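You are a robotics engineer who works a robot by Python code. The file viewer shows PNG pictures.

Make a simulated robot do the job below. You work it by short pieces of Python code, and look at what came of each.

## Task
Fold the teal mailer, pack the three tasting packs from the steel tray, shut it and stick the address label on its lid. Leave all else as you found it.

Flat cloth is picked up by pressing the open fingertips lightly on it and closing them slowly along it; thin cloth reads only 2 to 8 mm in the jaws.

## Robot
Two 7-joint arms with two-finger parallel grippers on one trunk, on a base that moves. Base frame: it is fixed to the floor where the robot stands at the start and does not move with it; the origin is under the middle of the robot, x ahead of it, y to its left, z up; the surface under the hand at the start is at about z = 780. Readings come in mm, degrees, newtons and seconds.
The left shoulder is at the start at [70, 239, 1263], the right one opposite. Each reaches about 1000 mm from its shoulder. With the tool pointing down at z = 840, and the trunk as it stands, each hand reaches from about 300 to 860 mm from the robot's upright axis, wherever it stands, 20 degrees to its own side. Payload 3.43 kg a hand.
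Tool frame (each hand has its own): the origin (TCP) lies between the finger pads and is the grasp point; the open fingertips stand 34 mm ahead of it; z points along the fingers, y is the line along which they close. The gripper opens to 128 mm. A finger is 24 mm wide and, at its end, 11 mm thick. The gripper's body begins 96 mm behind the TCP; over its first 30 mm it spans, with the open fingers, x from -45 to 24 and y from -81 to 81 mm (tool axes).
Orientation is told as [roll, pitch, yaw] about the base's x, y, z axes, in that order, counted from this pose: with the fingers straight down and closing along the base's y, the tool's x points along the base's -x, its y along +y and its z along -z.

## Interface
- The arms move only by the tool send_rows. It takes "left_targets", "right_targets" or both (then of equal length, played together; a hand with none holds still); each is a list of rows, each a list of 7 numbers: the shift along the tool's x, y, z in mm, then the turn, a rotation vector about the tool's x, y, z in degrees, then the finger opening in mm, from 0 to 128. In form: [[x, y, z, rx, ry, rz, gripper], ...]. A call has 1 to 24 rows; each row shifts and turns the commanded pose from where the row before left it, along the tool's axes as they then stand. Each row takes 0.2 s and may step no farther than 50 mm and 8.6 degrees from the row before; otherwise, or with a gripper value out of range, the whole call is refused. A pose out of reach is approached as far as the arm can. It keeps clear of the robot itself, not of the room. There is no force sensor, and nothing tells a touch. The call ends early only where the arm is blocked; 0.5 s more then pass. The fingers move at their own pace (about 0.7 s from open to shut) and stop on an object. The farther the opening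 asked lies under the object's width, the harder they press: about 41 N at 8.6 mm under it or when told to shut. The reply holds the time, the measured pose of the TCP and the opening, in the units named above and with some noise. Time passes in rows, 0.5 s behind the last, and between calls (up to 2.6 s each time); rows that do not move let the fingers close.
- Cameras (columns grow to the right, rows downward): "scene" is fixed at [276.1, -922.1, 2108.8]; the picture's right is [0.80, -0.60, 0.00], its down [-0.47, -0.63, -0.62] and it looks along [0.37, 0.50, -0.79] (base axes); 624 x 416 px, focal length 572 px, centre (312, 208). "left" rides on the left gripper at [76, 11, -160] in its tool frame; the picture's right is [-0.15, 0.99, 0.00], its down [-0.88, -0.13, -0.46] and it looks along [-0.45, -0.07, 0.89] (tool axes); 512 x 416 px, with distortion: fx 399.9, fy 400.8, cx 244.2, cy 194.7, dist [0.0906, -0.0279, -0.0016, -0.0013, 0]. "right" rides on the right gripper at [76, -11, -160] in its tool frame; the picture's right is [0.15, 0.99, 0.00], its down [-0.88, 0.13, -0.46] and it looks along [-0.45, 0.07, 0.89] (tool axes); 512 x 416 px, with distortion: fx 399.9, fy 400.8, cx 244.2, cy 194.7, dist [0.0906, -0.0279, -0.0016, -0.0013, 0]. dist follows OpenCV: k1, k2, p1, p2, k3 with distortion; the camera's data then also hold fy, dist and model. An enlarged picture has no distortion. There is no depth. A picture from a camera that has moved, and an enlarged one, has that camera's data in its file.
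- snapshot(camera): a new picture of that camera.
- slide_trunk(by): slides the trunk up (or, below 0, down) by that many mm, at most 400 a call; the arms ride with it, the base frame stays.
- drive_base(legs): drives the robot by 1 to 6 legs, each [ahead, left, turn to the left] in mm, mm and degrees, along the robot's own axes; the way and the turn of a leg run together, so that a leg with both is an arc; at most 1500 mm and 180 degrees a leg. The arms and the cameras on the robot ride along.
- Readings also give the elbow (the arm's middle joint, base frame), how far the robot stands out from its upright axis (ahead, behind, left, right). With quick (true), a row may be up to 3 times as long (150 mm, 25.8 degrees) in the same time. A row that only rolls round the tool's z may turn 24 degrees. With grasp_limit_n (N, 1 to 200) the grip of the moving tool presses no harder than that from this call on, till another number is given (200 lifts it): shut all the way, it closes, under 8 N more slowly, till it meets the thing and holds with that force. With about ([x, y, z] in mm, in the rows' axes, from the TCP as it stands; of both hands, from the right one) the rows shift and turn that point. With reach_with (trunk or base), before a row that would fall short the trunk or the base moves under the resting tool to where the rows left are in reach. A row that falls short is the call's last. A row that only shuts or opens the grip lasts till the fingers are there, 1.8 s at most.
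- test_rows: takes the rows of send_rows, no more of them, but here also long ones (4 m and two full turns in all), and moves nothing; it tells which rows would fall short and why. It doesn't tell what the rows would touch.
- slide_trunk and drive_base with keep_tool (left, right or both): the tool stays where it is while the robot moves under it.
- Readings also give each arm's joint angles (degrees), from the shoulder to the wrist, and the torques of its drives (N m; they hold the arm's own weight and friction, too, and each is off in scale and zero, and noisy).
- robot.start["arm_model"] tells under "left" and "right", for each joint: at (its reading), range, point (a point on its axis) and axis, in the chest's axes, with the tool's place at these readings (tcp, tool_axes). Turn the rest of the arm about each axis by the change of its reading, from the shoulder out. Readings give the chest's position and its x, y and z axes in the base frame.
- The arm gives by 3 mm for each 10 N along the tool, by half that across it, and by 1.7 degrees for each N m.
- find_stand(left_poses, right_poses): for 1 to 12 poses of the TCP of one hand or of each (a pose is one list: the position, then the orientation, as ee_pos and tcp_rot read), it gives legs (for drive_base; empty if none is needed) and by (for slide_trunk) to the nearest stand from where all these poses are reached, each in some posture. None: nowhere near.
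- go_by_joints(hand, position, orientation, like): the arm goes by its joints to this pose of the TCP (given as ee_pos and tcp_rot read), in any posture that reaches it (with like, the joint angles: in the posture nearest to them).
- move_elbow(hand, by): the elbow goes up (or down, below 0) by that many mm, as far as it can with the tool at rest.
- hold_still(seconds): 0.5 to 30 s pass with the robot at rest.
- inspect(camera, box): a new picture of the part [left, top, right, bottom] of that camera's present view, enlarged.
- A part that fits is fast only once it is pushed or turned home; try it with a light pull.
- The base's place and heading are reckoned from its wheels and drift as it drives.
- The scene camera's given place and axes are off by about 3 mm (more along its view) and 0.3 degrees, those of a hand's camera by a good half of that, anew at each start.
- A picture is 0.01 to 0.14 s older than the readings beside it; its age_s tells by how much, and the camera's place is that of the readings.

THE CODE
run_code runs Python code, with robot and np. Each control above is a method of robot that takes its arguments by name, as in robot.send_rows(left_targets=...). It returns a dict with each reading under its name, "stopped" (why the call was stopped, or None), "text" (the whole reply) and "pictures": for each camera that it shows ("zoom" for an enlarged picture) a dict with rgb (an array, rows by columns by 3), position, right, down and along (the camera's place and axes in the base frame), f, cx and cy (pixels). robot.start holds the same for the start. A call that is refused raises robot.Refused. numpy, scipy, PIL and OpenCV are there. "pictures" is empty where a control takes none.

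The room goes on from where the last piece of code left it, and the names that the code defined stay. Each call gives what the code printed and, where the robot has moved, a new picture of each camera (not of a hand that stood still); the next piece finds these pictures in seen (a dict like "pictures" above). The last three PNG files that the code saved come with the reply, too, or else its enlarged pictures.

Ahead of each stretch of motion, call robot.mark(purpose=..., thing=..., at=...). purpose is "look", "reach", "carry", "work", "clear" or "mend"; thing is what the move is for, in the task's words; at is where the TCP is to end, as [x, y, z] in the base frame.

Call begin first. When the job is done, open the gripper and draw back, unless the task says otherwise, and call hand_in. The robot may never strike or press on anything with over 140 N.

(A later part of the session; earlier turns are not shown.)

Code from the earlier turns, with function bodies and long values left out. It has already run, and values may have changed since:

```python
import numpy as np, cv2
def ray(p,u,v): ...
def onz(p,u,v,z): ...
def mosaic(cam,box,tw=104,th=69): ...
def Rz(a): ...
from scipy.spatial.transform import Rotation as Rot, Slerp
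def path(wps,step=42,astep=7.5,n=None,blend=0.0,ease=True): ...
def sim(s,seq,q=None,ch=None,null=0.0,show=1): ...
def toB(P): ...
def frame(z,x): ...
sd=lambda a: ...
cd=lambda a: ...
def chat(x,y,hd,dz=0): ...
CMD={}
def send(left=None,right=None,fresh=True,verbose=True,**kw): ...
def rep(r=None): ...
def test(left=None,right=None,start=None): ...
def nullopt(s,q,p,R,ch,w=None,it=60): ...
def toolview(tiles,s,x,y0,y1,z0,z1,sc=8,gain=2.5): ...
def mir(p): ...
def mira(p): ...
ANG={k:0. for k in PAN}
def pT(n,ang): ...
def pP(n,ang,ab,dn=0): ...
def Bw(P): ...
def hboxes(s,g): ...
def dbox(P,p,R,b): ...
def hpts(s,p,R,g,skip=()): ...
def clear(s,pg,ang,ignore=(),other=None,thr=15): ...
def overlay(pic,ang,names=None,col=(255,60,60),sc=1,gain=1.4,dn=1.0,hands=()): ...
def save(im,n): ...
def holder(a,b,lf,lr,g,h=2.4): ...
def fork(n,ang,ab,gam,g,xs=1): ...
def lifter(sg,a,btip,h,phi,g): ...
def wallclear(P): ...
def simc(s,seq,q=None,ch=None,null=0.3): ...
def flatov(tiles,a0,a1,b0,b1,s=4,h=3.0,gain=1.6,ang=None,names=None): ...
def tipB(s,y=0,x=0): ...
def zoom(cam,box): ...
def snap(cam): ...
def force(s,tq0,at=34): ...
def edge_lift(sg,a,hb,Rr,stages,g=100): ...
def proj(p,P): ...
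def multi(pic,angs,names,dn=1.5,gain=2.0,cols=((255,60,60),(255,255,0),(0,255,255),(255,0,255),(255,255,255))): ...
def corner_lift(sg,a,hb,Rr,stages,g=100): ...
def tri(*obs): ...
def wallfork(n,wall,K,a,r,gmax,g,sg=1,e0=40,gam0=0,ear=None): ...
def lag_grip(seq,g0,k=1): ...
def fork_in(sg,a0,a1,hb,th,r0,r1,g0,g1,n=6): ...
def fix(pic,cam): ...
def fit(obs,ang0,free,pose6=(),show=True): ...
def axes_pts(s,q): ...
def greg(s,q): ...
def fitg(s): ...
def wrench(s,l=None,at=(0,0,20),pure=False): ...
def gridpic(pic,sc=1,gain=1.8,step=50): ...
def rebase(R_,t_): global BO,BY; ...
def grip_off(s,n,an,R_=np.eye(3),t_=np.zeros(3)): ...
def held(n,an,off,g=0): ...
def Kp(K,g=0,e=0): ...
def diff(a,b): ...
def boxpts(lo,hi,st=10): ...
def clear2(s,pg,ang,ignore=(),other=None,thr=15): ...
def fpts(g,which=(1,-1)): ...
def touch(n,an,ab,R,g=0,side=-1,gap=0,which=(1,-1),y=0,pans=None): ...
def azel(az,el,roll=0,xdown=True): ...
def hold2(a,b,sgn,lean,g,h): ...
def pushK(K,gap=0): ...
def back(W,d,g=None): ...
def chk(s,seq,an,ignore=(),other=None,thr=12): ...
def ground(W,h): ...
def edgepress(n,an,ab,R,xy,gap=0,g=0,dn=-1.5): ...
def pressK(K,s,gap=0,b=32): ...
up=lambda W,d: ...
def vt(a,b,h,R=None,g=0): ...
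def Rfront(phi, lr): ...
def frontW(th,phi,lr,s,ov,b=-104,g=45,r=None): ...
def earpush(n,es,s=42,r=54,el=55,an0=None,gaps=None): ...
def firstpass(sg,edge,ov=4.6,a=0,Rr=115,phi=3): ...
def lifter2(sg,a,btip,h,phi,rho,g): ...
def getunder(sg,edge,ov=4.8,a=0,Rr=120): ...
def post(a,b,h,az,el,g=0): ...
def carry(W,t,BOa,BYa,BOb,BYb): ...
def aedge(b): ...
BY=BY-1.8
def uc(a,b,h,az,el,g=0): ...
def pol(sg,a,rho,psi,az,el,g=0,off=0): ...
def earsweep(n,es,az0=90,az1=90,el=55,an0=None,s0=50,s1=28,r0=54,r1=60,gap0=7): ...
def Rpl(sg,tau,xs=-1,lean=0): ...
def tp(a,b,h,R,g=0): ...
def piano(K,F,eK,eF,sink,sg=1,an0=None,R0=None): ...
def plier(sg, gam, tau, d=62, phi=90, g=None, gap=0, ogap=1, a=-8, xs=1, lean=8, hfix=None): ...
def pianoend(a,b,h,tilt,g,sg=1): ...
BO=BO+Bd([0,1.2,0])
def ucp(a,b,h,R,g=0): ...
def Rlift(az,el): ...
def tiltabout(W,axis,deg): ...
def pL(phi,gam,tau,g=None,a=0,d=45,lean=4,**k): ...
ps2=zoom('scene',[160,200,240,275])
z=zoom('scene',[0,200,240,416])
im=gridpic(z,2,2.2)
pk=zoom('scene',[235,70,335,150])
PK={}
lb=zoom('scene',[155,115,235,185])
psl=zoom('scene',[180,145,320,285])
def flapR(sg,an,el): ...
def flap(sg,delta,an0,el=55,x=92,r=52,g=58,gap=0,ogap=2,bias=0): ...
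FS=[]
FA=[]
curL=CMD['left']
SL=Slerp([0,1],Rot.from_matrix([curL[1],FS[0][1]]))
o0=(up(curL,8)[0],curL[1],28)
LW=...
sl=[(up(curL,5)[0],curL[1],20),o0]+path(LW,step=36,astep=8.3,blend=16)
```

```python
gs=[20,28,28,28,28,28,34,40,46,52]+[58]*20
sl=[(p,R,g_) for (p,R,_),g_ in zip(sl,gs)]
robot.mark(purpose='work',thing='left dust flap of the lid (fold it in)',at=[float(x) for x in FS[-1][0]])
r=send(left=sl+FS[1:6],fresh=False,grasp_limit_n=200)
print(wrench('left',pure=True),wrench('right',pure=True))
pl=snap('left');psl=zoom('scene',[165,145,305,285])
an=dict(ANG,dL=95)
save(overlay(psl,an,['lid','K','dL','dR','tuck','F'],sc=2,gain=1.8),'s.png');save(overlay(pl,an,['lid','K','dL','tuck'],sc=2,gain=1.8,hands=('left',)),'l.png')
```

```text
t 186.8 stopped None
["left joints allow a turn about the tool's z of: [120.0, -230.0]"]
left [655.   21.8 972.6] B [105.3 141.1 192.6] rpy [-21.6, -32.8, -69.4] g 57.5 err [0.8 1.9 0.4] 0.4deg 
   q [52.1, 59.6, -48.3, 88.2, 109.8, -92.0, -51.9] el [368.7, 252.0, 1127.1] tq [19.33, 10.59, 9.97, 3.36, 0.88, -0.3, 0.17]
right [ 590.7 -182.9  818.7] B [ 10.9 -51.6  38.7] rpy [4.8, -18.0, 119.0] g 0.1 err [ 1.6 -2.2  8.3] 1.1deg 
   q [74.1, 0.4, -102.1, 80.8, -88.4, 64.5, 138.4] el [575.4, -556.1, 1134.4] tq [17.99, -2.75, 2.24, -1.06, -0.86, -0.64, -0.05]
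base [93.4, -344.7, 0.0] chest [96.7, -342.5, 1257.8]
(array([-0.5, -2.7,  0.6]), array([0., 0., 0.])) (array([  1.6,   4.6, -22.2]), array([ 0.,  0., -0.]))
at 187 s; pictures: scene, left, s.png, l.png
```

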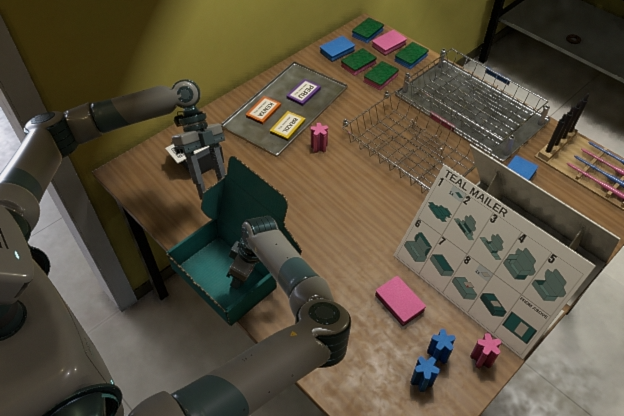

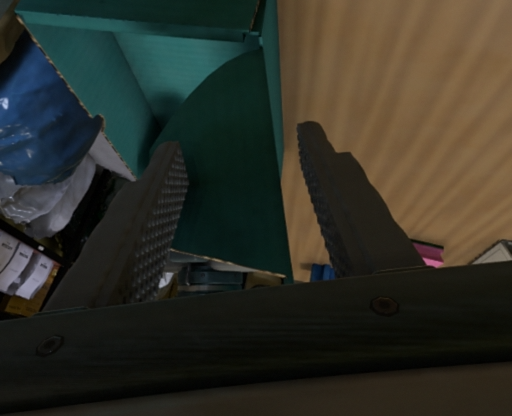

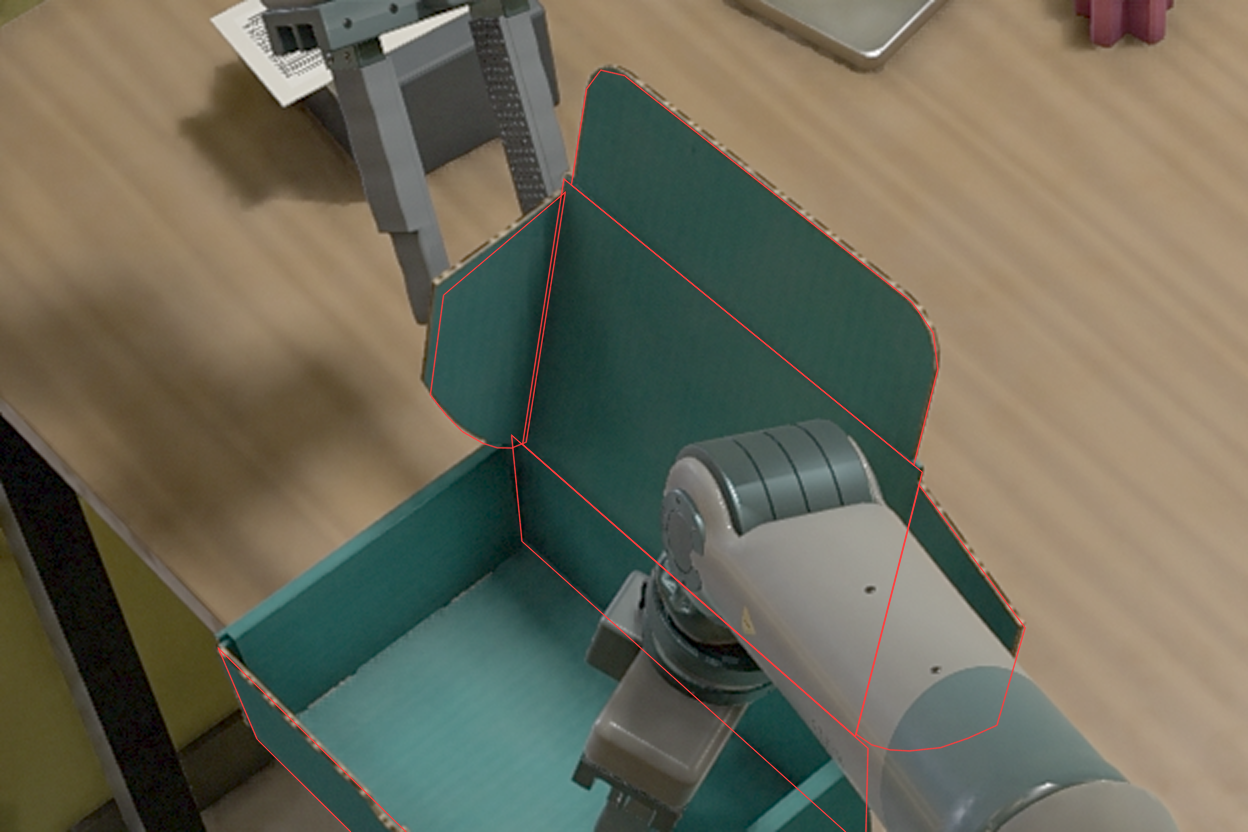

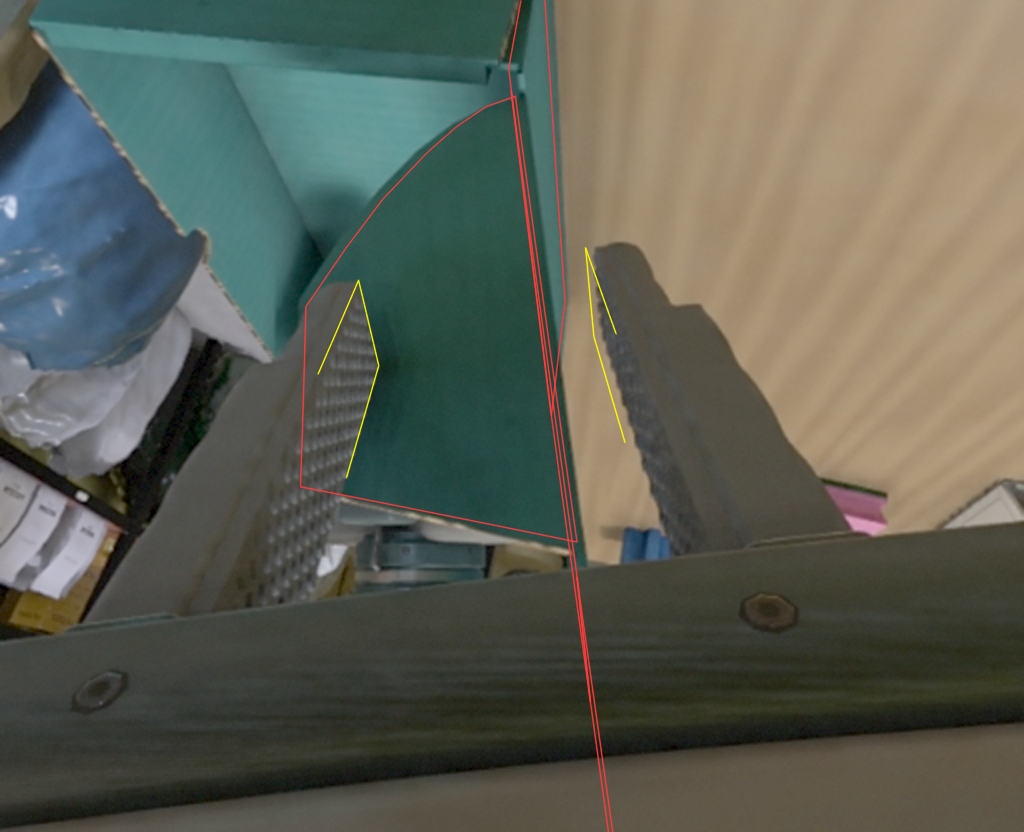

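```python
FS2=[]
for d_,bias,og in[(110,1,3),(124,1,1),(137,1,0),(148,1,-1),(157,1,-1.5),(166,1,-2)]:
    w,a_,need=flap(1,d_,ANG,g=None,bias=bias,ogap=og);FS2.append(w)
print([round(w[2],1) for w in FS2])
r=send(left=FS2,fresh=False)
print(wrench('left',pure=True),wrench('right',pure=True))
pl=snap('left');psl=zoom('scene',[165,145,305,285])
an=dict(ANG,dL=165)
save(overlay(psl,an,['lid','K','dL','dR','tuck','F'],sc=2,gain=1.8),'s.png');save(overlay(pl,an,['lid','K','dL','tuck'],sc=2,gain=1.8,hands=('left',)),'l.png')
```

```text
[49.9, 43.4, 36.0, 28.1, 21.0, 13.3]
t 188.5 stopped None
["left joints allow a turn about the tool's z of: [120.0, -220.0]"]
left [671.8 -24.2 970.3] B [114.9  93.1 190.3] rpy [-22.0, -32.9, -69.1] g 13.4 err [-0.3  0.3  1.6] 0.4deg 
   q [53.4, 55.0, -49.0, 88.7, 107.7, -90.8, -47.4] el [393.6, 229.6, 1116.5] tq [20.24, 9.31, 10.01, 2.68, 0.8, -0.16, 0.05]
right [ 590.2 -183.1  818.7] B [ 10.3 -51.8  38.7] rpy [4.8, -17.9, 119.1] g 0.1 err [ 1.1 -2.3  8.3] 1.1deg 
   q [74.2, 0.4, -102.2, 80.8, -88.4, 64.6, 138.4] el [576.4, -553.2, 1135.9] tq [18.08, -2.54, 2.81, -2.36, -1.17, -0.8, -0.06]
base [93.3, -344.7, 0.0] chest [96.2, -342.7, 1257.7]
(array([ 0.2, -2.1,  0.5]), array([-0.,  0.,  0.])) (array([  3.5,   4.7, -22.6]), array([ 0.,  0., -0.]))
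at 189 s; pictures: scene, left, s.png, l.png
```

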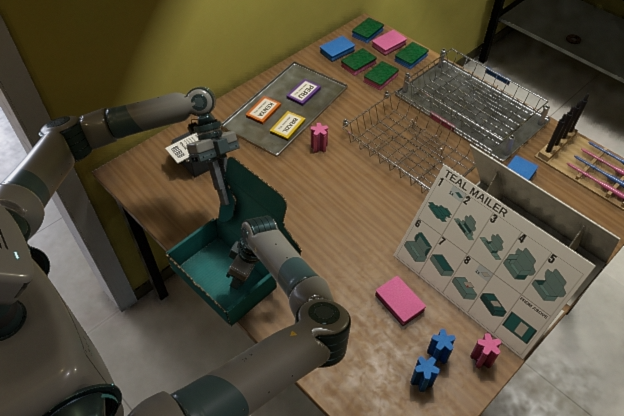

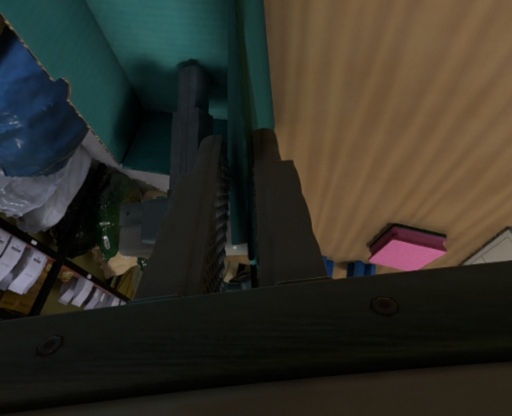

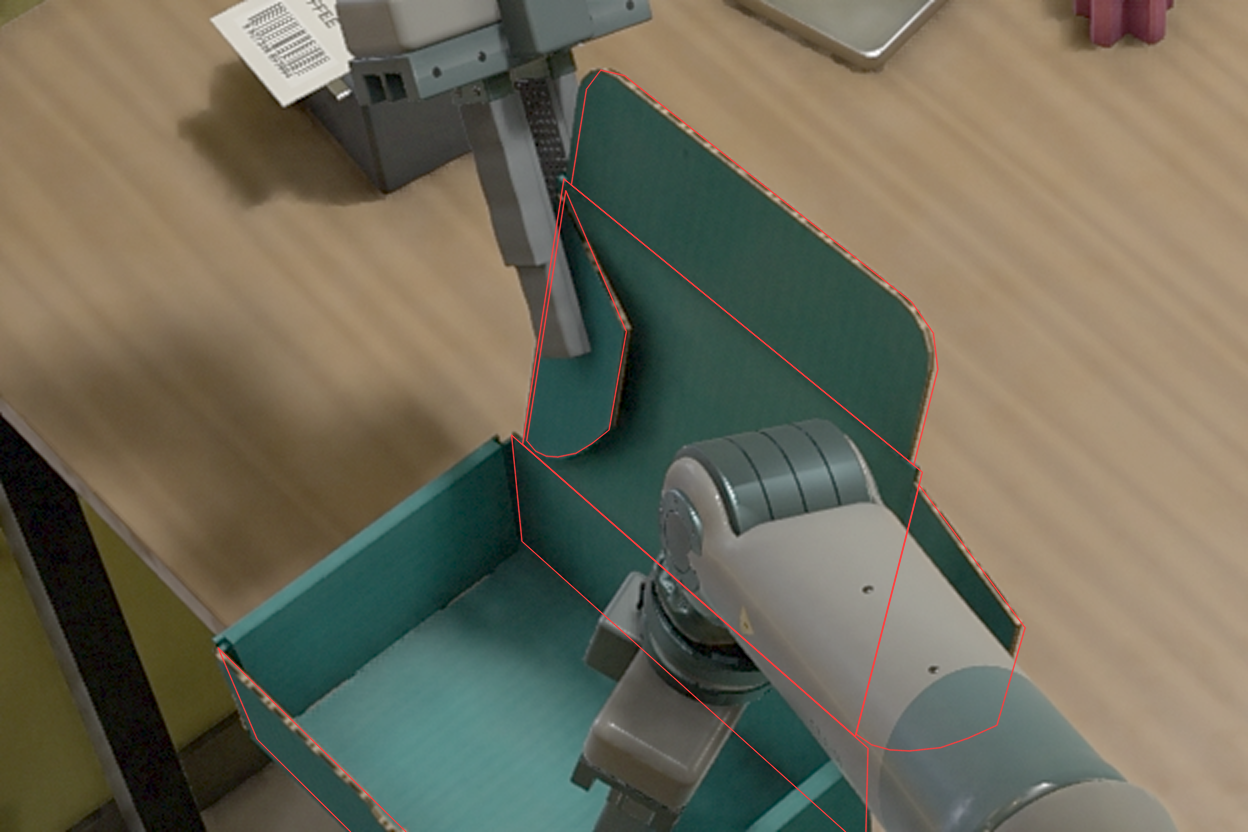

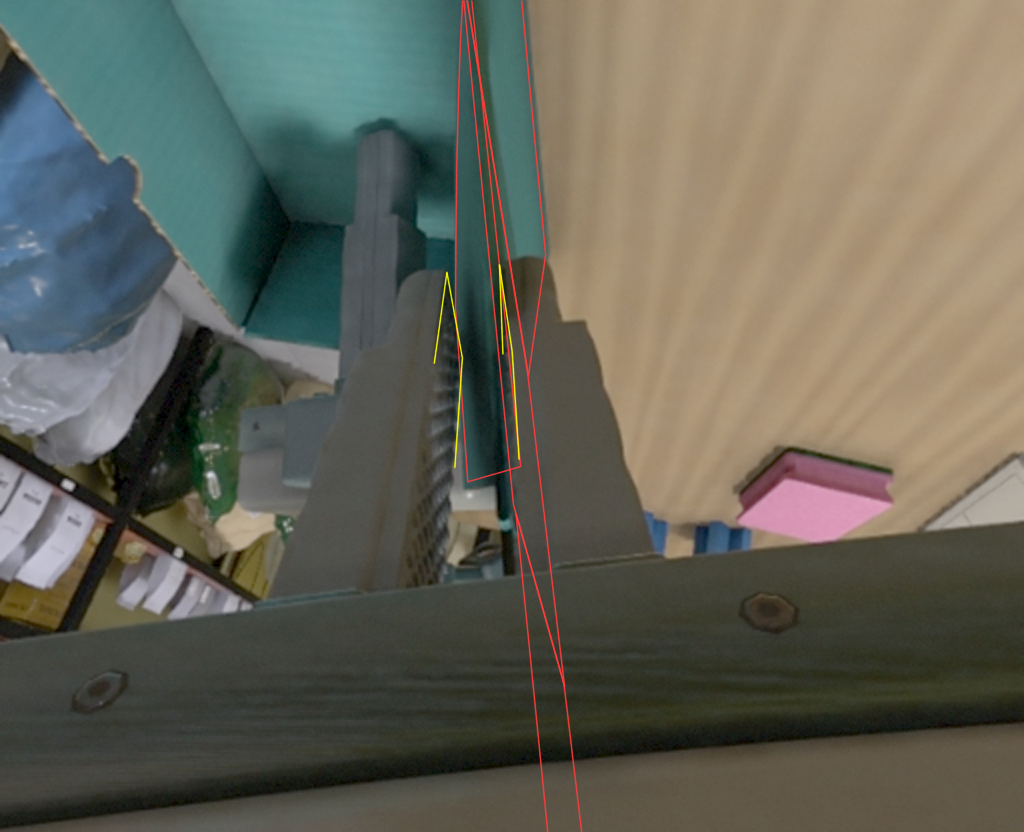

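```python
AN2=dict(ANG,K=85.5,lid=-1.5,dL=86,dR=0)
curL=CMD['left'];curR=CMD['right']
rel=[flap(1,148,ANG,g=31)[0],flap(1,120,dict(ANG,lid=-10),g=52)[0]]
R_h=Rpl(1,0,-1,-3)
Hl=ground(tp(40,25,0,R_h),-5)
SL=Slerp([0,1],Rot.from_matrix([curL[1],R_h]))
LW=[rel[-1],tp(88,150,195,curL[1],58),tp(40,165,240,SL(.2).as_matrix(),40),tp(0,75,235,SL(.6).as_matrix(),0),tp(15,28,130,SL(.95).as_matrix(),0),up(Hl,24)]
sl=rel+path(LW,step=44,astep=8.3,blend=18)+[up(Hl,6),Hl];n=len(sl)
gs=[31,52,58,58,58,50,38,26,14]+[0]*30
sl=[(p,R,g_) for (p,R,_),g_ in zip(sl,gs)]
FR=[];FAR=[]
for d_,g_,gap,bias,og in[(-2,58,7,0,0),(10,58,0,0,0),(26,58,0,0,0),(44,58,0,0,0),(62,58,0,0,0),(80,58,0,0,0),(97,58,0,0,0),(112,None,0,1,3),(126,None,0,1,1),(139,None,0,1,0),(149,None,0,1,-1),(158,None,0,1,-1.5),(166,None,0,1,-2)]:
    w,a_,need=flap(-1,d_,AN2,g=g_,gap=gap,bias=bias,ogap=og);FR.append(w);FAR.append(a_)
SR=Slerp([0,1],Rot.from_matrix([curR[1],FR[0][1]]))
RW=[curR,tp(-4,-48,50,SR(.05).as_matrix()),tp(-12,-85,112,SR(.15).as_matrix()),tp(10,-195,170,SR(.45).as_matrix(),0),tp(75,-240,200,SR(.8).as_matrix(),40),back(FR[0],60),FR[0]]
sr=path(RW,n=n-2,blend=16);sr=[curR]*2+sr
sr=[(p,R,0 if g_<8 else min(58,round(g_/8)*8+2)) for p,R,g_ in sr]
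print(n,[w[2] for w in sr]);print([toB(w[0]+w[1]@[0,0,34]).round().tolist() for w in sl])
chk('left',sl,AN2,other=sr,thr=8);chk('right',sr,AN2,thr=8);chk('right',FR,FAR,other=Hl,thr=-1)
print(simc('left',sl,null=.1)[:3]);sim('right',sr+FR,null=.1,show=4);print(test(left=sl,right=sr))
```

```text
20 [0, 0, 0, 0, 0, 0, 0, 0, 0, 0, 0, 0, 18, 34, 42, 50, 58, 58, 58, 58]
[[101.0, 81.0, 164.0], [92.0, 100.0, 166.0], [90.0, 121.0, 179.0], [83.0, 150.0, 199.0], [63.0, 158.0, 219.0], [43.0, 162.0, 237.0], [32.0, 147.0, 239.0], [24.0, 127.0, 238.0], [15.0, 108.0, 237.0], [6.0, 89.0, 236.0], [1.0, 72.0, 227.0], [5.0, 60.0, 201.0], [9.0, 48.0, 175.0], [13.0, 37.0, 149.0], [17.0, 28.0, 120.0], [27.0, 27.0, 79.0], [36.0, 26.0, 38.0], [40.0, 25.0, 20.0], [40.0, 25.0, 2.0], [40.0, 25.0, -4.0]]
  left 0 [101.  81. 164.] {'lid': ('f-r', -3.8), 'tuck': ('f-r', 2.5), 'dL': ('f-r', -8.0)}
  left 1 [ 92. 100. 166.] {'dL': ('f-', -5.1)}
  left 2 [ 90. 121. 179.] {'dL': ('f-', -1.1)}
  left 15 [27. 27. 79.] {'dL': ('body', 4.4)}
  left 16 [36. 26. 38.] {'lid': ('neck', 5.5), 'tuck': ('neck', 7.2), 'dL': ('body', 5.2)}
  left 17 [40. 25. 20.] {'lid': ('neck', -0.4), 'tuck': ('neck', 2.3), 'dL': ('body', 5.6)}
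  left 18 [40. 25.  2.] {'base': ('f-', -0.2), 'lid': ('neck', -2.0), 'tuck': ('neck', 1.3), 'dL': ('body', 5.5), 'table': 1.0}
  left 19 [40. 25. -4.] {'base': ('f-', -3.5), 'lid': ('neck', -2.6), 'tuck': ('neck', 1.0), 'dL': ('body', 5.5), 'table': -5.0}
  right 0 [  2. -41.  -2.] {'base': ('f-', -5.0), 'lid': ('body', -15.8), 'tuck': ('neck', -8.3), 'dR': ('cam', -16.4), 'table': -6.5}
  right 1 [  2. -41.  -2.] {'base': ('f-', -5.0), 'lid': ('body', -15.8), 'tuck': ('neck', -8.3), 'dR': ('cam', -16.4), 'table': -6.5}
  right 2 [  0. -43.  15.] {'lid': ('body', -15.2), 'tuck': ('neck', -3.2), 'dR': ('cam', -13.2)}
  right 3 [ -3. -47.  42.] {'lid': ('body', -11.5), 'tuck': ('neck', 5.3), 'dR': ('cam', -6.3)}
  right 4 [ -6. -58.  67.] {'lid': ('body', -7.7), 'dR': ('cam', 5.2)}
  right 5 [ -9. -72.  91.] {'lid': ('body', -4.3), 'tuck': ('body', 0.2), 'dR': ('body', -4.0)}
  right 6 [-11. -89. 112.] {'lid': ('body', 5.2), 'tuck': ('body', 6.9), 'dR': ('body', 0.7)}
  right 6 [  76. -118.  166.] {'other': ('f+', 55)}
  right 7 [  75. -106.  166.] {'other': ('f-', 42)}
  right 8 [ 77. -95. 166.] {'other': ('f-', 33)}
  right 9 [ 80. -86. 166.] {'other': ('f-', 25)}
  right 10 [ 82. -81. 165.] {'other': ('f-', 21)}
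  right 11 [ 85. -76. 165.] {'other': ('f-', 19)}
  right 12 [ 88. -73. 165.] {'other': ('f-', 17)}
(138, np.float64(0.0), array([ 51.,  45., -70., 108.,  65., -91.,  68.]))
0 [ 589. -181.  810.] el [ 569. -549. 1128.] q [  73.   -1. -102.   78.  -87.   65.  136.] err 0.0
4 [ 583. -200.  879.] el [ 582. -585. 1172.] q [  79.    4. -100.   88.  -84.   66.  142.] err 0.0
8 [ 599. -279.  950.] el [ 577. -680. 1216.] q [ 85.  17. -97.  99. -79.  66. 144.] err 0.0
12 [ 654. -357.  995.] el [ 552. -760. 1231.] q [ 86.  28. -93.  97. -71.  66. 137.] err 0.0
16 [ 747. -340. 1014.] el [ 566. -724. 1228.] q [ 86.  23. -91.  78. -63.  67. 130.] err 0.0
20 [ 745. -303.  967.] el [ 573. -693. 1207.] q [ 83.  19. -94.  75. -64.  62. 130.] err 0.0
24 [ 683. -288.  973.] el [ 569. -714. 1221.] q [ 85.  22. -97.  89. -68.  55. 141.] err 0.0
28 [ 668. -235.  974.] el [ 580. -673. 1226.] q [ 86.  16. -99.  89. -69.  52. 146.] err 0.0
32 [ 676. -212.  972.] el [ 584. -648. 1226.] q [ 86.  13. -99.  84. -68.  52. 145.] err 0.0
every row is in reach
at 189 s; pictures: scene
```

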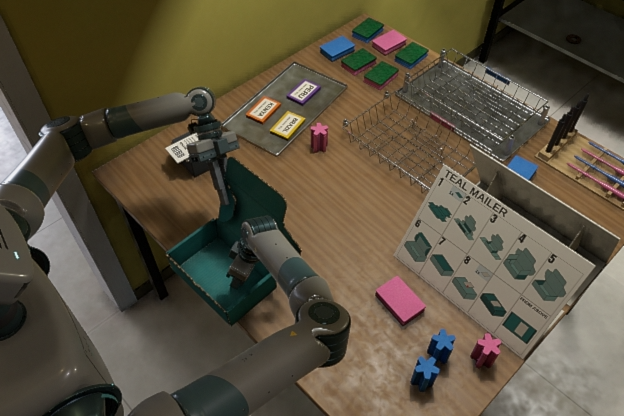

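```python
Hl=ground(tp(39,31,0,R_h),-5)
LW=[rel[-1],tp(88,146,188,curL[1],58),tp(25,160,185,SL(.22).as_matrix(),30),tp(-25,110,170,SL(.6).as_matrix(),0),tp(0,40,115,SL(.95).as_matrix(),0),up(Hl,24)]
sl=rel+path(LW,step=44,astep=8.4,blend=14)+[up(Hl,6),Hl];n=len(sl)
gs=[31,52,58,58,44,28,12]+[0]*30
sl=[(p,R,g_) for (p,R,_),g_ in zip(sl,gs)]
sr=path(RW,n=n-3,blend=16);sr=[curR]*3+sr
sr=[(p,R,0 if g_<8 else min(58,round(g_/8)*8+2)) for p,R,g_ in sr]
print(n,[w[2] for w in sr])
chk('left',sl[3:],AN2,other=sr[3:],thr=8)
print(test(left=sl,right=sr))
```

```text
19 [0, 0, 0, 0, 0, 0, 0, 0, 0, 0, 0, 10, 26, 42, 50, 58, 58, 58, 58]
  left 11 [15. 36. 78.] {'dL': ('body', -4.6)}
  left 12 [32. 33. 38.] {'dL': ('body', -1.4)}
  left 13 [39. 31. 20.] {'lid': ('neck', 0.6), 'tuck': ('neck', 3.3), 'dL': ('body', -0.1)}
  left 14 [39. 31.  2.] {'base': ('f+', -0.3), 'lid': ('neck', -1.3), 'tuck': ('neck', 2.3), 'dL': ('body', -0.1), 'table': 1.0}
  left 15 [39. 31. -4.] {'base': ('f-', -3.5), 'lid': ('neck', -1.9), 'tuck': ('neck', 2.0), 'dL': ('body', -0.5), 'table': -5.0}
every row is in reach
at 189 s; pictures: scene
```

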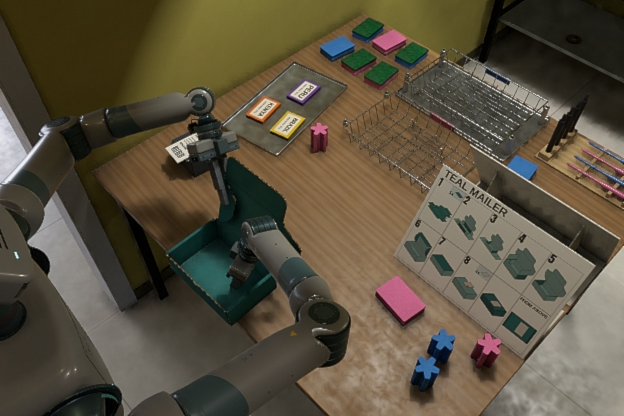

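```python
robot.mark(purpose='reach',thing='right dust flap of the lid (left hand to hold the floor)',at=[float(x) for x in sr[-1][0]])
r=send(left=sl,right=sr,fresh=False)
print(wrench('left',pure=True),wrench('right',pure=True))
ANG.update(AN2)
pr=snap('right');psl=zoom('scene',[160,150,330,330])
save(overlay(psl,ANG,['lid','K','dL','dR','tuck','F','oR','oL'],sc=2,gain=1.8),'s.png');save(overlay(pr,ANG,['lid','K','dR','tuck','oR'],sc=2,gain=1.8,hands=('right',)),'r.png')
```

```text
t 192.9 stopped None
["left joints allow a turn about the tool's z of: [250.0, -120.0]", "right joints allow a turn about the tool's z of: [80.0, -300.0]"]
left [608.1 -96.2 817.4] B [41.1 31.5 37.4] rpy [0.6, 2.8, 8.8] g 0.0 err [0.3 0.5 7.8] 0.6deg 
   q [48.3, 45.1, -66.0, 110.1, 63.3, -93.9, 67.3] el [418.3, 175.4, 1054.9] tq [12.11, 3.69, 4.04, 1.28, -0.45, 0.58, 0.02]
right [ 749.1 -312.9  971.2] B [ 147.9 -204.   191.2] rpy [8.1, -35.2, 94.7] g 57.7 err [  2.6 -10.6   4.4] 1.0deg 
   q [79.2, 19.5, -86.2, 74.6, -69.1, 67.5, 130.6] el [568.5, -696.7, 1184.6] tq [20.77, -9.99, 5.17, 3.71, 0.66, -1.38, 0.12]
base [93.4, -345.0, -0.1] chest [96.5, -345.2, 1260.2]
(array([  2.3,  -4.1, -18.7]), array([ 0., -0.,  0.])) (array([  0.3,  14.5, -15.8]), array([-0.,  0., -0.]))
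at 193 s; pictures: scene, right, left, s.png, r.png
```

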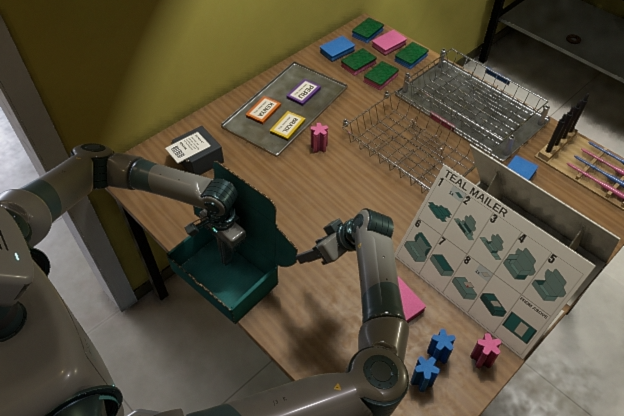

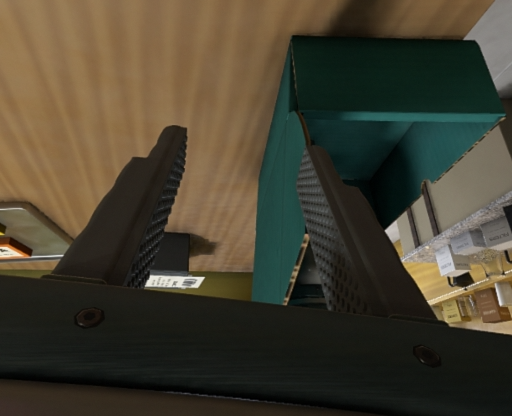

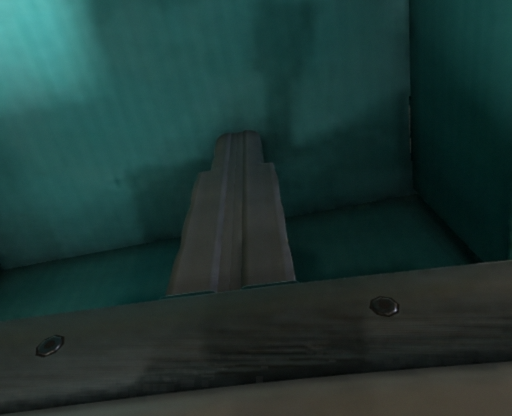

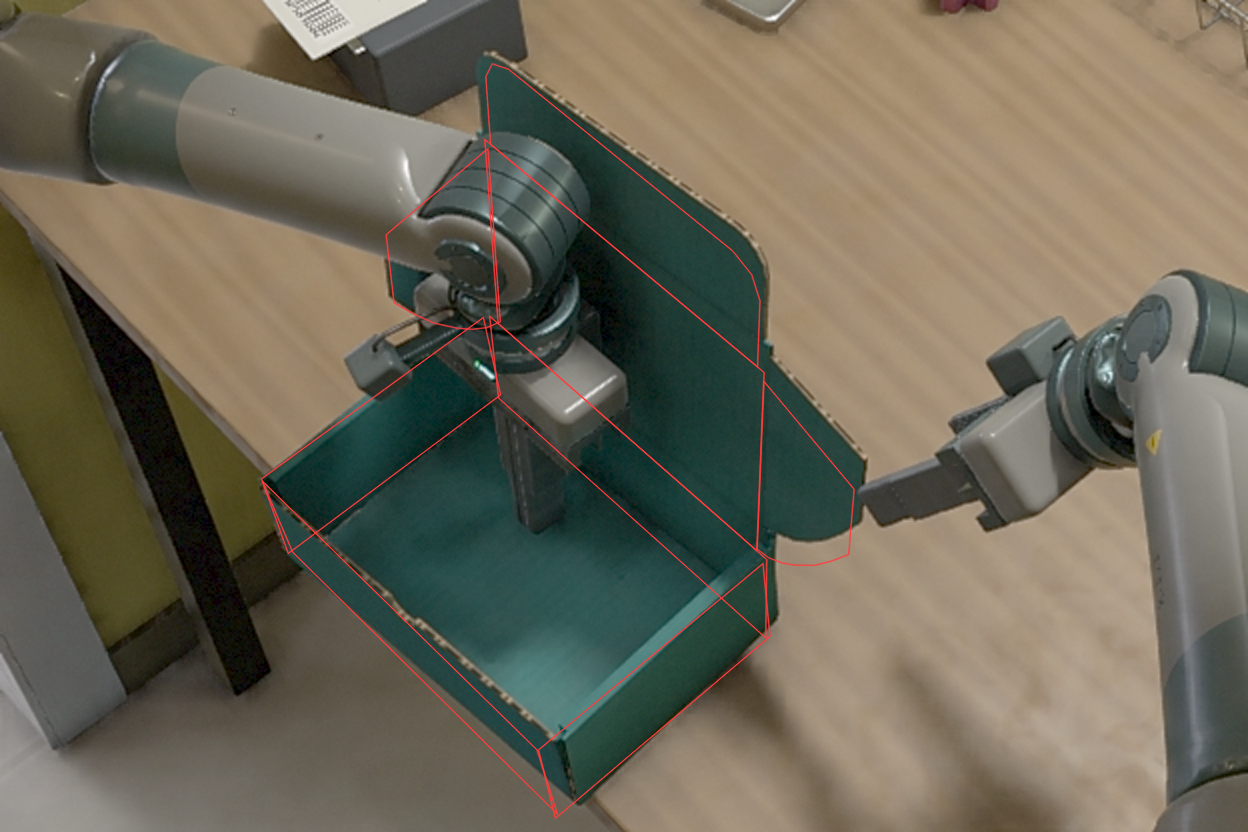

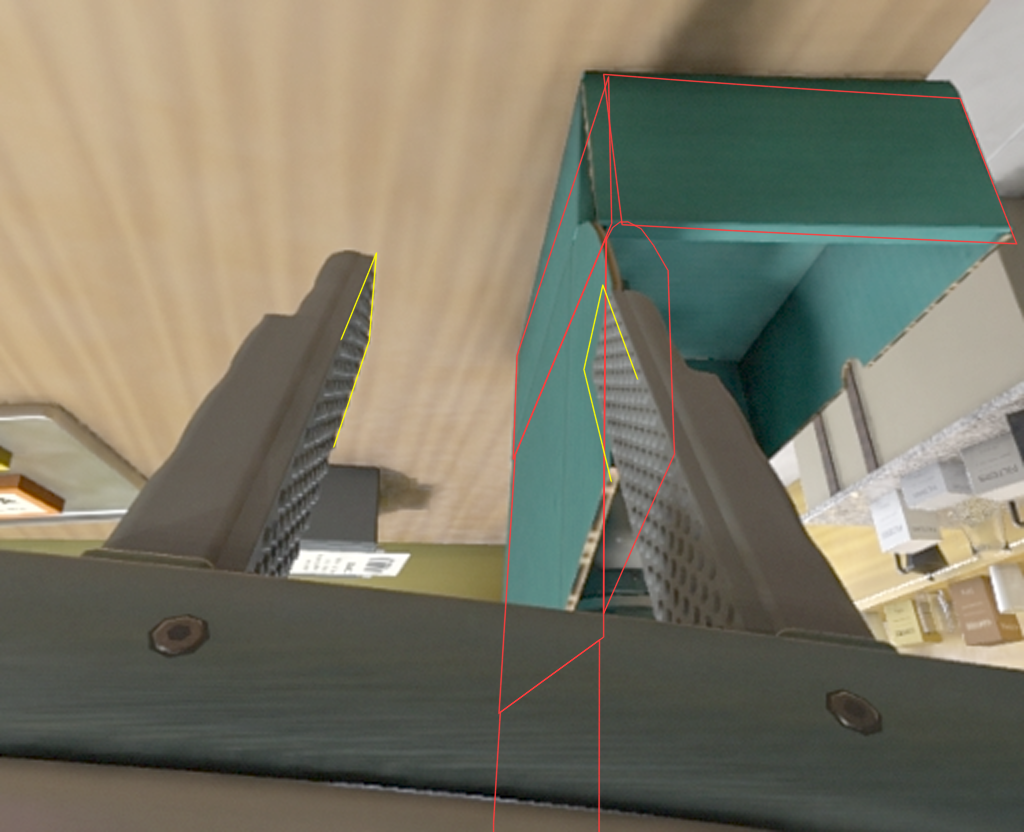

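```python
obs=[(pr,583/2,72/2,'oR',(80.7,-122.5),-1.5),(pr,948/2,82/2,'oR',(-80.7,-122.5),-1.5),(pr,597/2,224/2,'oR',(80.7,-201.5),-1.5),(pr,613/2,470/2,'dR',(279,-181),0),
(psl,577/2,803/2,'oR',(-80.7,-122.5),-1.5),(psl,777/2,620/2,'oR',(80.7,-122.5),-1.5),(psl,771/2,345/2,'lid',(309,-112.5),0),(psl,866/2,461/2,'dR',(279,-181),0),(psl,263/2,481/2,'F',(-157.5,120.5),0),(psl,557/2,738/2,'F',(-157.5,-120.5),0),(psl,480/2,133/2,'lid',(309,112.5),0),(psl,387/2,234/2,'dL',(279,181),0),(psl,389/2,298/2,'dL',(223,181),0)]
an,R_,t_=fit(obs,ANG,['K','F','lid','dR','dL'],['a','b','rz'])
rebase(R_,t_);ANG.update(an);print(BO,BY,tipB('left'),tipB('right'))
save(overlay(psl,ANG,['lid','K','dL','dR','tuck','F','oR','oL'],sc=2,gain=1.8),'s.png');save(overlay(pr,ANG,['lid','K','dR','tuck','oR'],sc=2,gain=1.8,hands=('right',)),'r.png')
```

```text
{'K': 85.1, 'F': 90.4, 'lid': -2.4, 'dR': 2.3, 'dL': 88.8, 'a': 3.6, 'b': 1.7, 'rz': 3.1} res [3.3 2.2 2.1 2.3 4.4 0.5 3.1 1.5 1.4 0.7 0.4 2.1 1.9]
[ 575.47391504 -131.28095611  780.        ] 11.718889007077362 [37.4308045  28.16318794  3.44245335] [ 130.73460286 -193.2554058   163.69424544]
at 193 s; pictures: s.png, r.png
```

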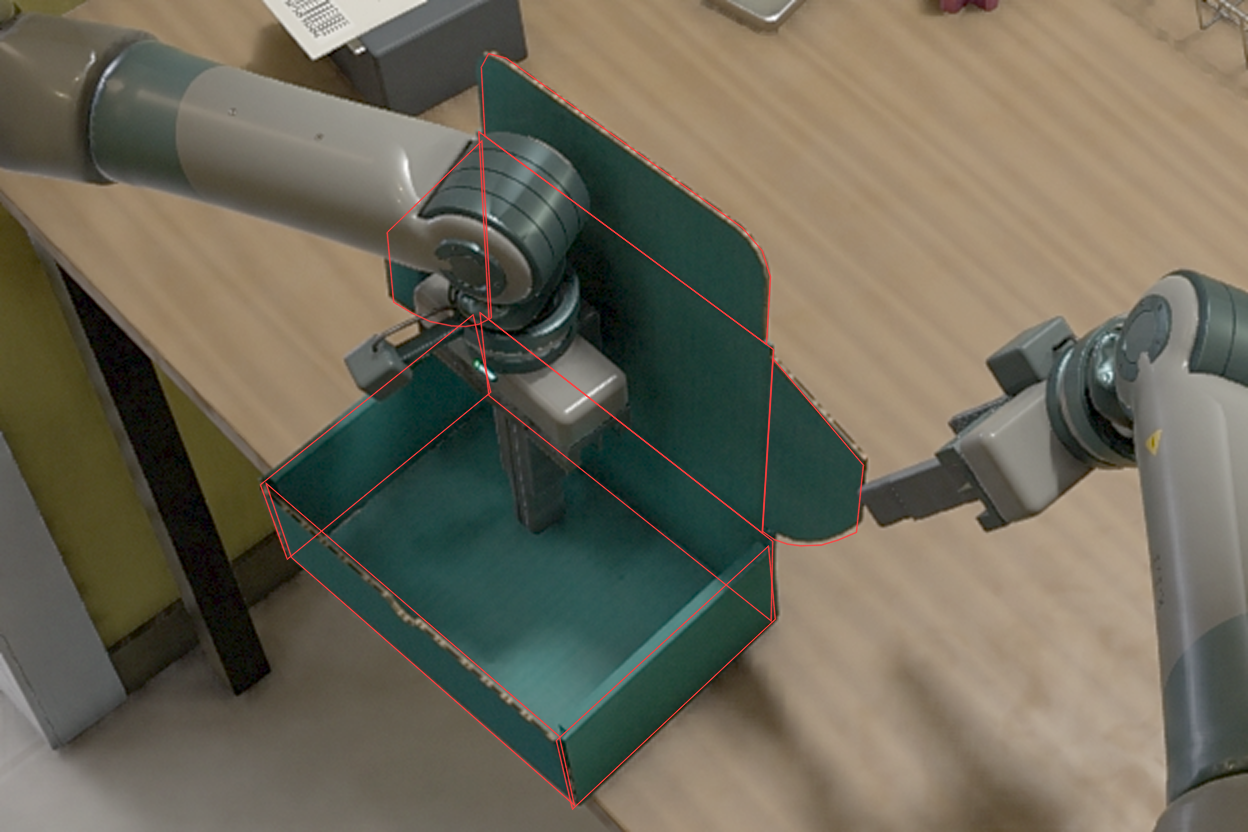

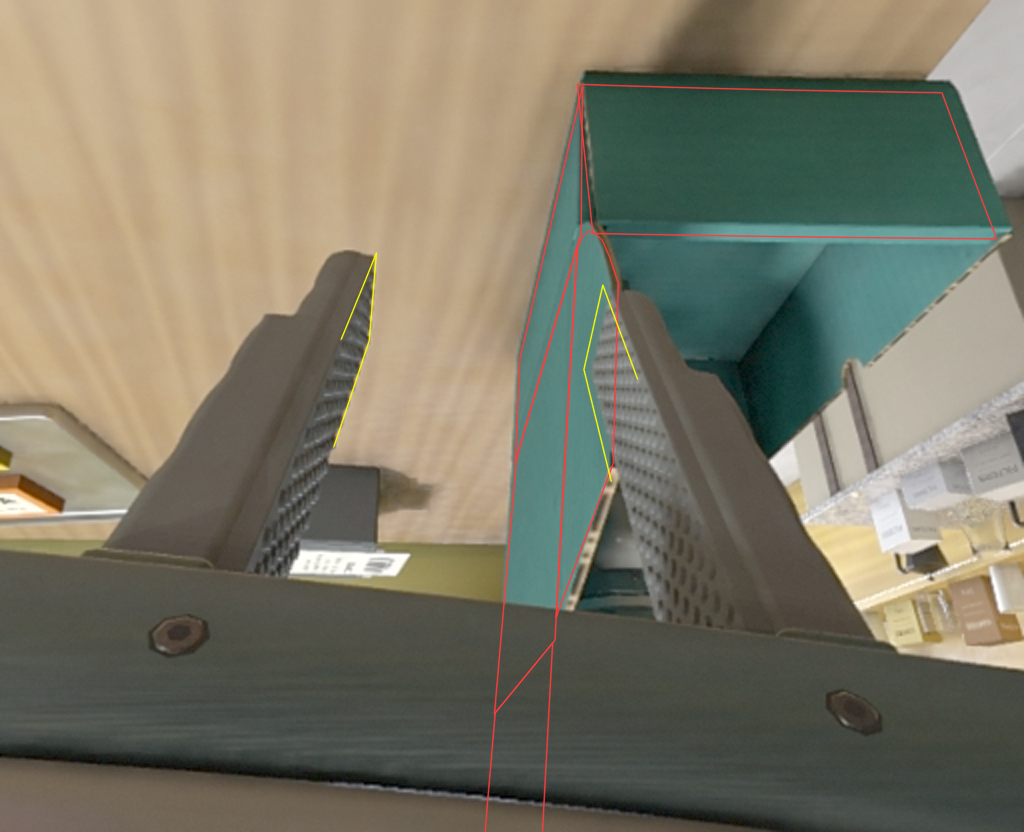

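```python
AN2=dict(ANG,K=85.5,lid=-1.5,dR=0)
FR=[];FAR=[]
for d_,g_,gap,bias,og in[(-1,58,10,0,0),(8,58,0,0,0),(26,58,0,0,0),(44,58,0,0,0),(62,58,0,0,0),(80,58,0,0,0),(98,58,0,0,0)]:
    w,a_,need=flap(-1,d_,AN2,g=g_,gap=gap,bias=bias,ogap=og);FR.append(w);FAR.append(a_)
curR=CMD['right']
sr=[back(curR,20),back(curR,34),back(FR[0],36),back(FR[0],18),FR[0]]
print([toB(w[0]+w[1]@[0,0,34]).round().tolist() for w in sr+FR[1:]])
chk('right',sr,ANG,thr=8)
robot.mark(purpose='mend',thing='right dust flap of the lid (finger caught on its edge; get behind it)',at=[float(x) for x in FR[0][0]])
r=send(right=sr,fresh=False)
print(wrench('right',pure=True))
pr=snap('right');save(overlay(pr,ANG,['lid','K','dR','tuck','oR'],sc=2,gain=1.8,hands=('right',)),'r.png')
```

```text
[[130.0, -194.0, 175.0], [131.0, -202.0, 187.0], [148.0, -195.0, 188.0], [146.0, -184.0, 174.0], [144.0, -174.0, 159.0], [126.0, -175.0, 161.0], [110.0, -171.0, 162.0], [95.0, -163.0, 164.0], [84.0, -150.0, 165.0], [77.0, -134.0, 166.0], [76.0, -117.0, 166.0]]
  right 0 [ 130. -194.  175.] {'dR': ('f+', 1.7)}
t 194.3 stopped None
["right joints allow a turn about the tool's z of: [50.0, -300.0]"]
left [608.6 -95.8 817.4] B [39.6 28.  37.4] rpy [0.1, 2.8, 8.7] g 0.0 err [0.9 0.7 7.8] 0.2deg 
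   q [48.3, 45.2, -65.9, 110.3, 63.4, -93.7, 67.3] el [418.3, 175.4, 1054.9] tq [11.36, 6.72, 3.33, -0.21, -0.68, -0.16, -0.03]
right [ 758.5 -292.3  965.6] B [ 146.5 -194.8  185.6] rpy [7.6, -34.7, 97.2] g 57.7 err [-0.9 -1.3 -0.9] 0.3deg 
   q [79.0, 15.8, -86.2, 69.2, -68.7, 69.0, 126.7] el [574.6, -671.4, 1184.8] tq [30.67, -1.02, 9.19, 1.16, 0.4, -0.5, 0.05]
base [93.4, -344.7, 0.0] chest [98.4, -342.9, 1260.5]
(array([ 0.3,  0. , -1.1]), array([-0.,  0., -0.]))
at 194 s; pictures: scene, right, r.png
```

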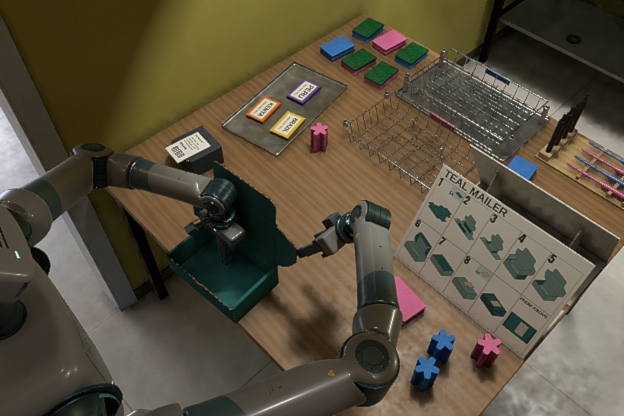

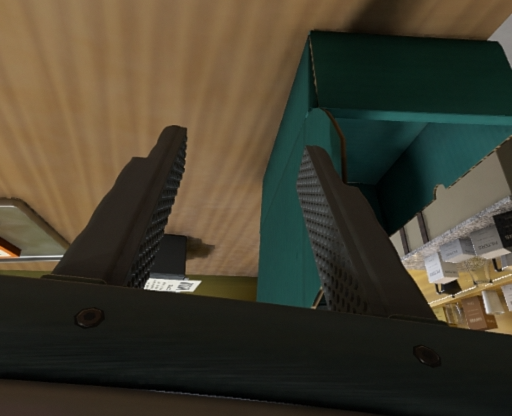

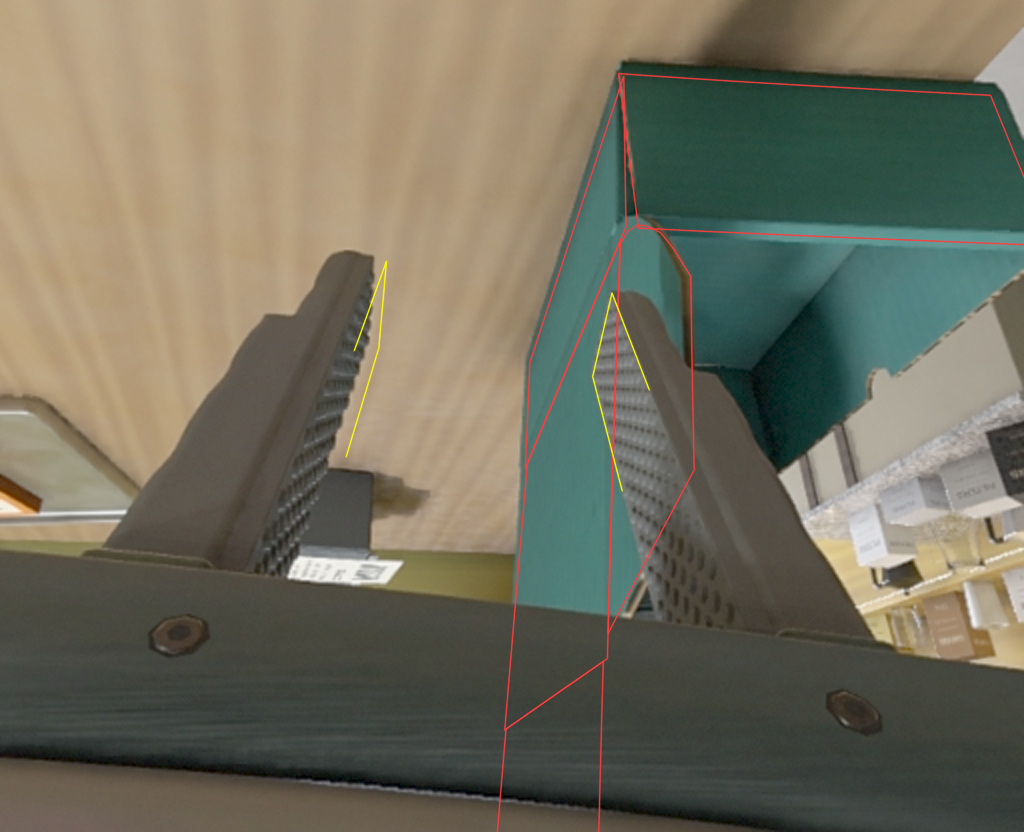

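```python
robot.mark(purpose='work',thing='right dust flap of the lid (fold it in)',at=[float(x) for x in flap(-1,166,AN2,g=13)[0][0]])
r=send(right=FR[1:],fresh=False)
print(wrench('left',pure=True),wrench('right',pure=True))
pr=snap('right');psl=zoom('scene',[180,170,330,330]);an=dict(AN2,dR=96)
save(overlay(psl,an,['lid','K','dL','dR','tuck','F','oR'],sc=2,gain=1.8),'s.png');save(overlay(pr,an,['lid','K','dR','tuck','oR'],sc=2,gain=1.8,hands=('right',)),'r.png')
```

```text
t 196.0 stopped None
["right joints allow a turn about the tool's z of: [80.0, -310.0]"]
left [608.6 -95.8 817.4] B [39.6 28.  37.4] rpy [0.1, 2.7, 8.7] g 0.0 err [0.9 0.7 7.8] 0.3deg 
   q [48.3, 45.2, -65.9, 110.4, 63.4, -93.7, 67.3] el [418.3, 175.4, 1054.9] tq [12.26, 5.96, 3.13, -0.24, -0.56, -0.22, 0.02]
right [ 681.6 -252.7  972.2] B [  79.3 -140.4  192.2] rpy [7.3, -34.6, 97.7] g 57.7 err [ 0.2 -3.7 -1.5] 0.2deg 
   q [79.9, 17.4, -88.9, 86.4, -73.9, 62.0, 141.9] el [575.1, -681.4, 1186.8] tq [28.36, -2.93, 10.87, 0.95, 0.64, -0.96, 0.01]
base [93.4, -344.7, 0.0] chest [98.2, -343.0, 1260.5]
(array([  1.9,  -0.9, -19.9]), array([0., 0., 0.])) (array([ 0.4,  2. , -0.5]), array([ 0.,  0., -0.]))
at 196 s; pictures: scene, right, s.png, r.png
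```

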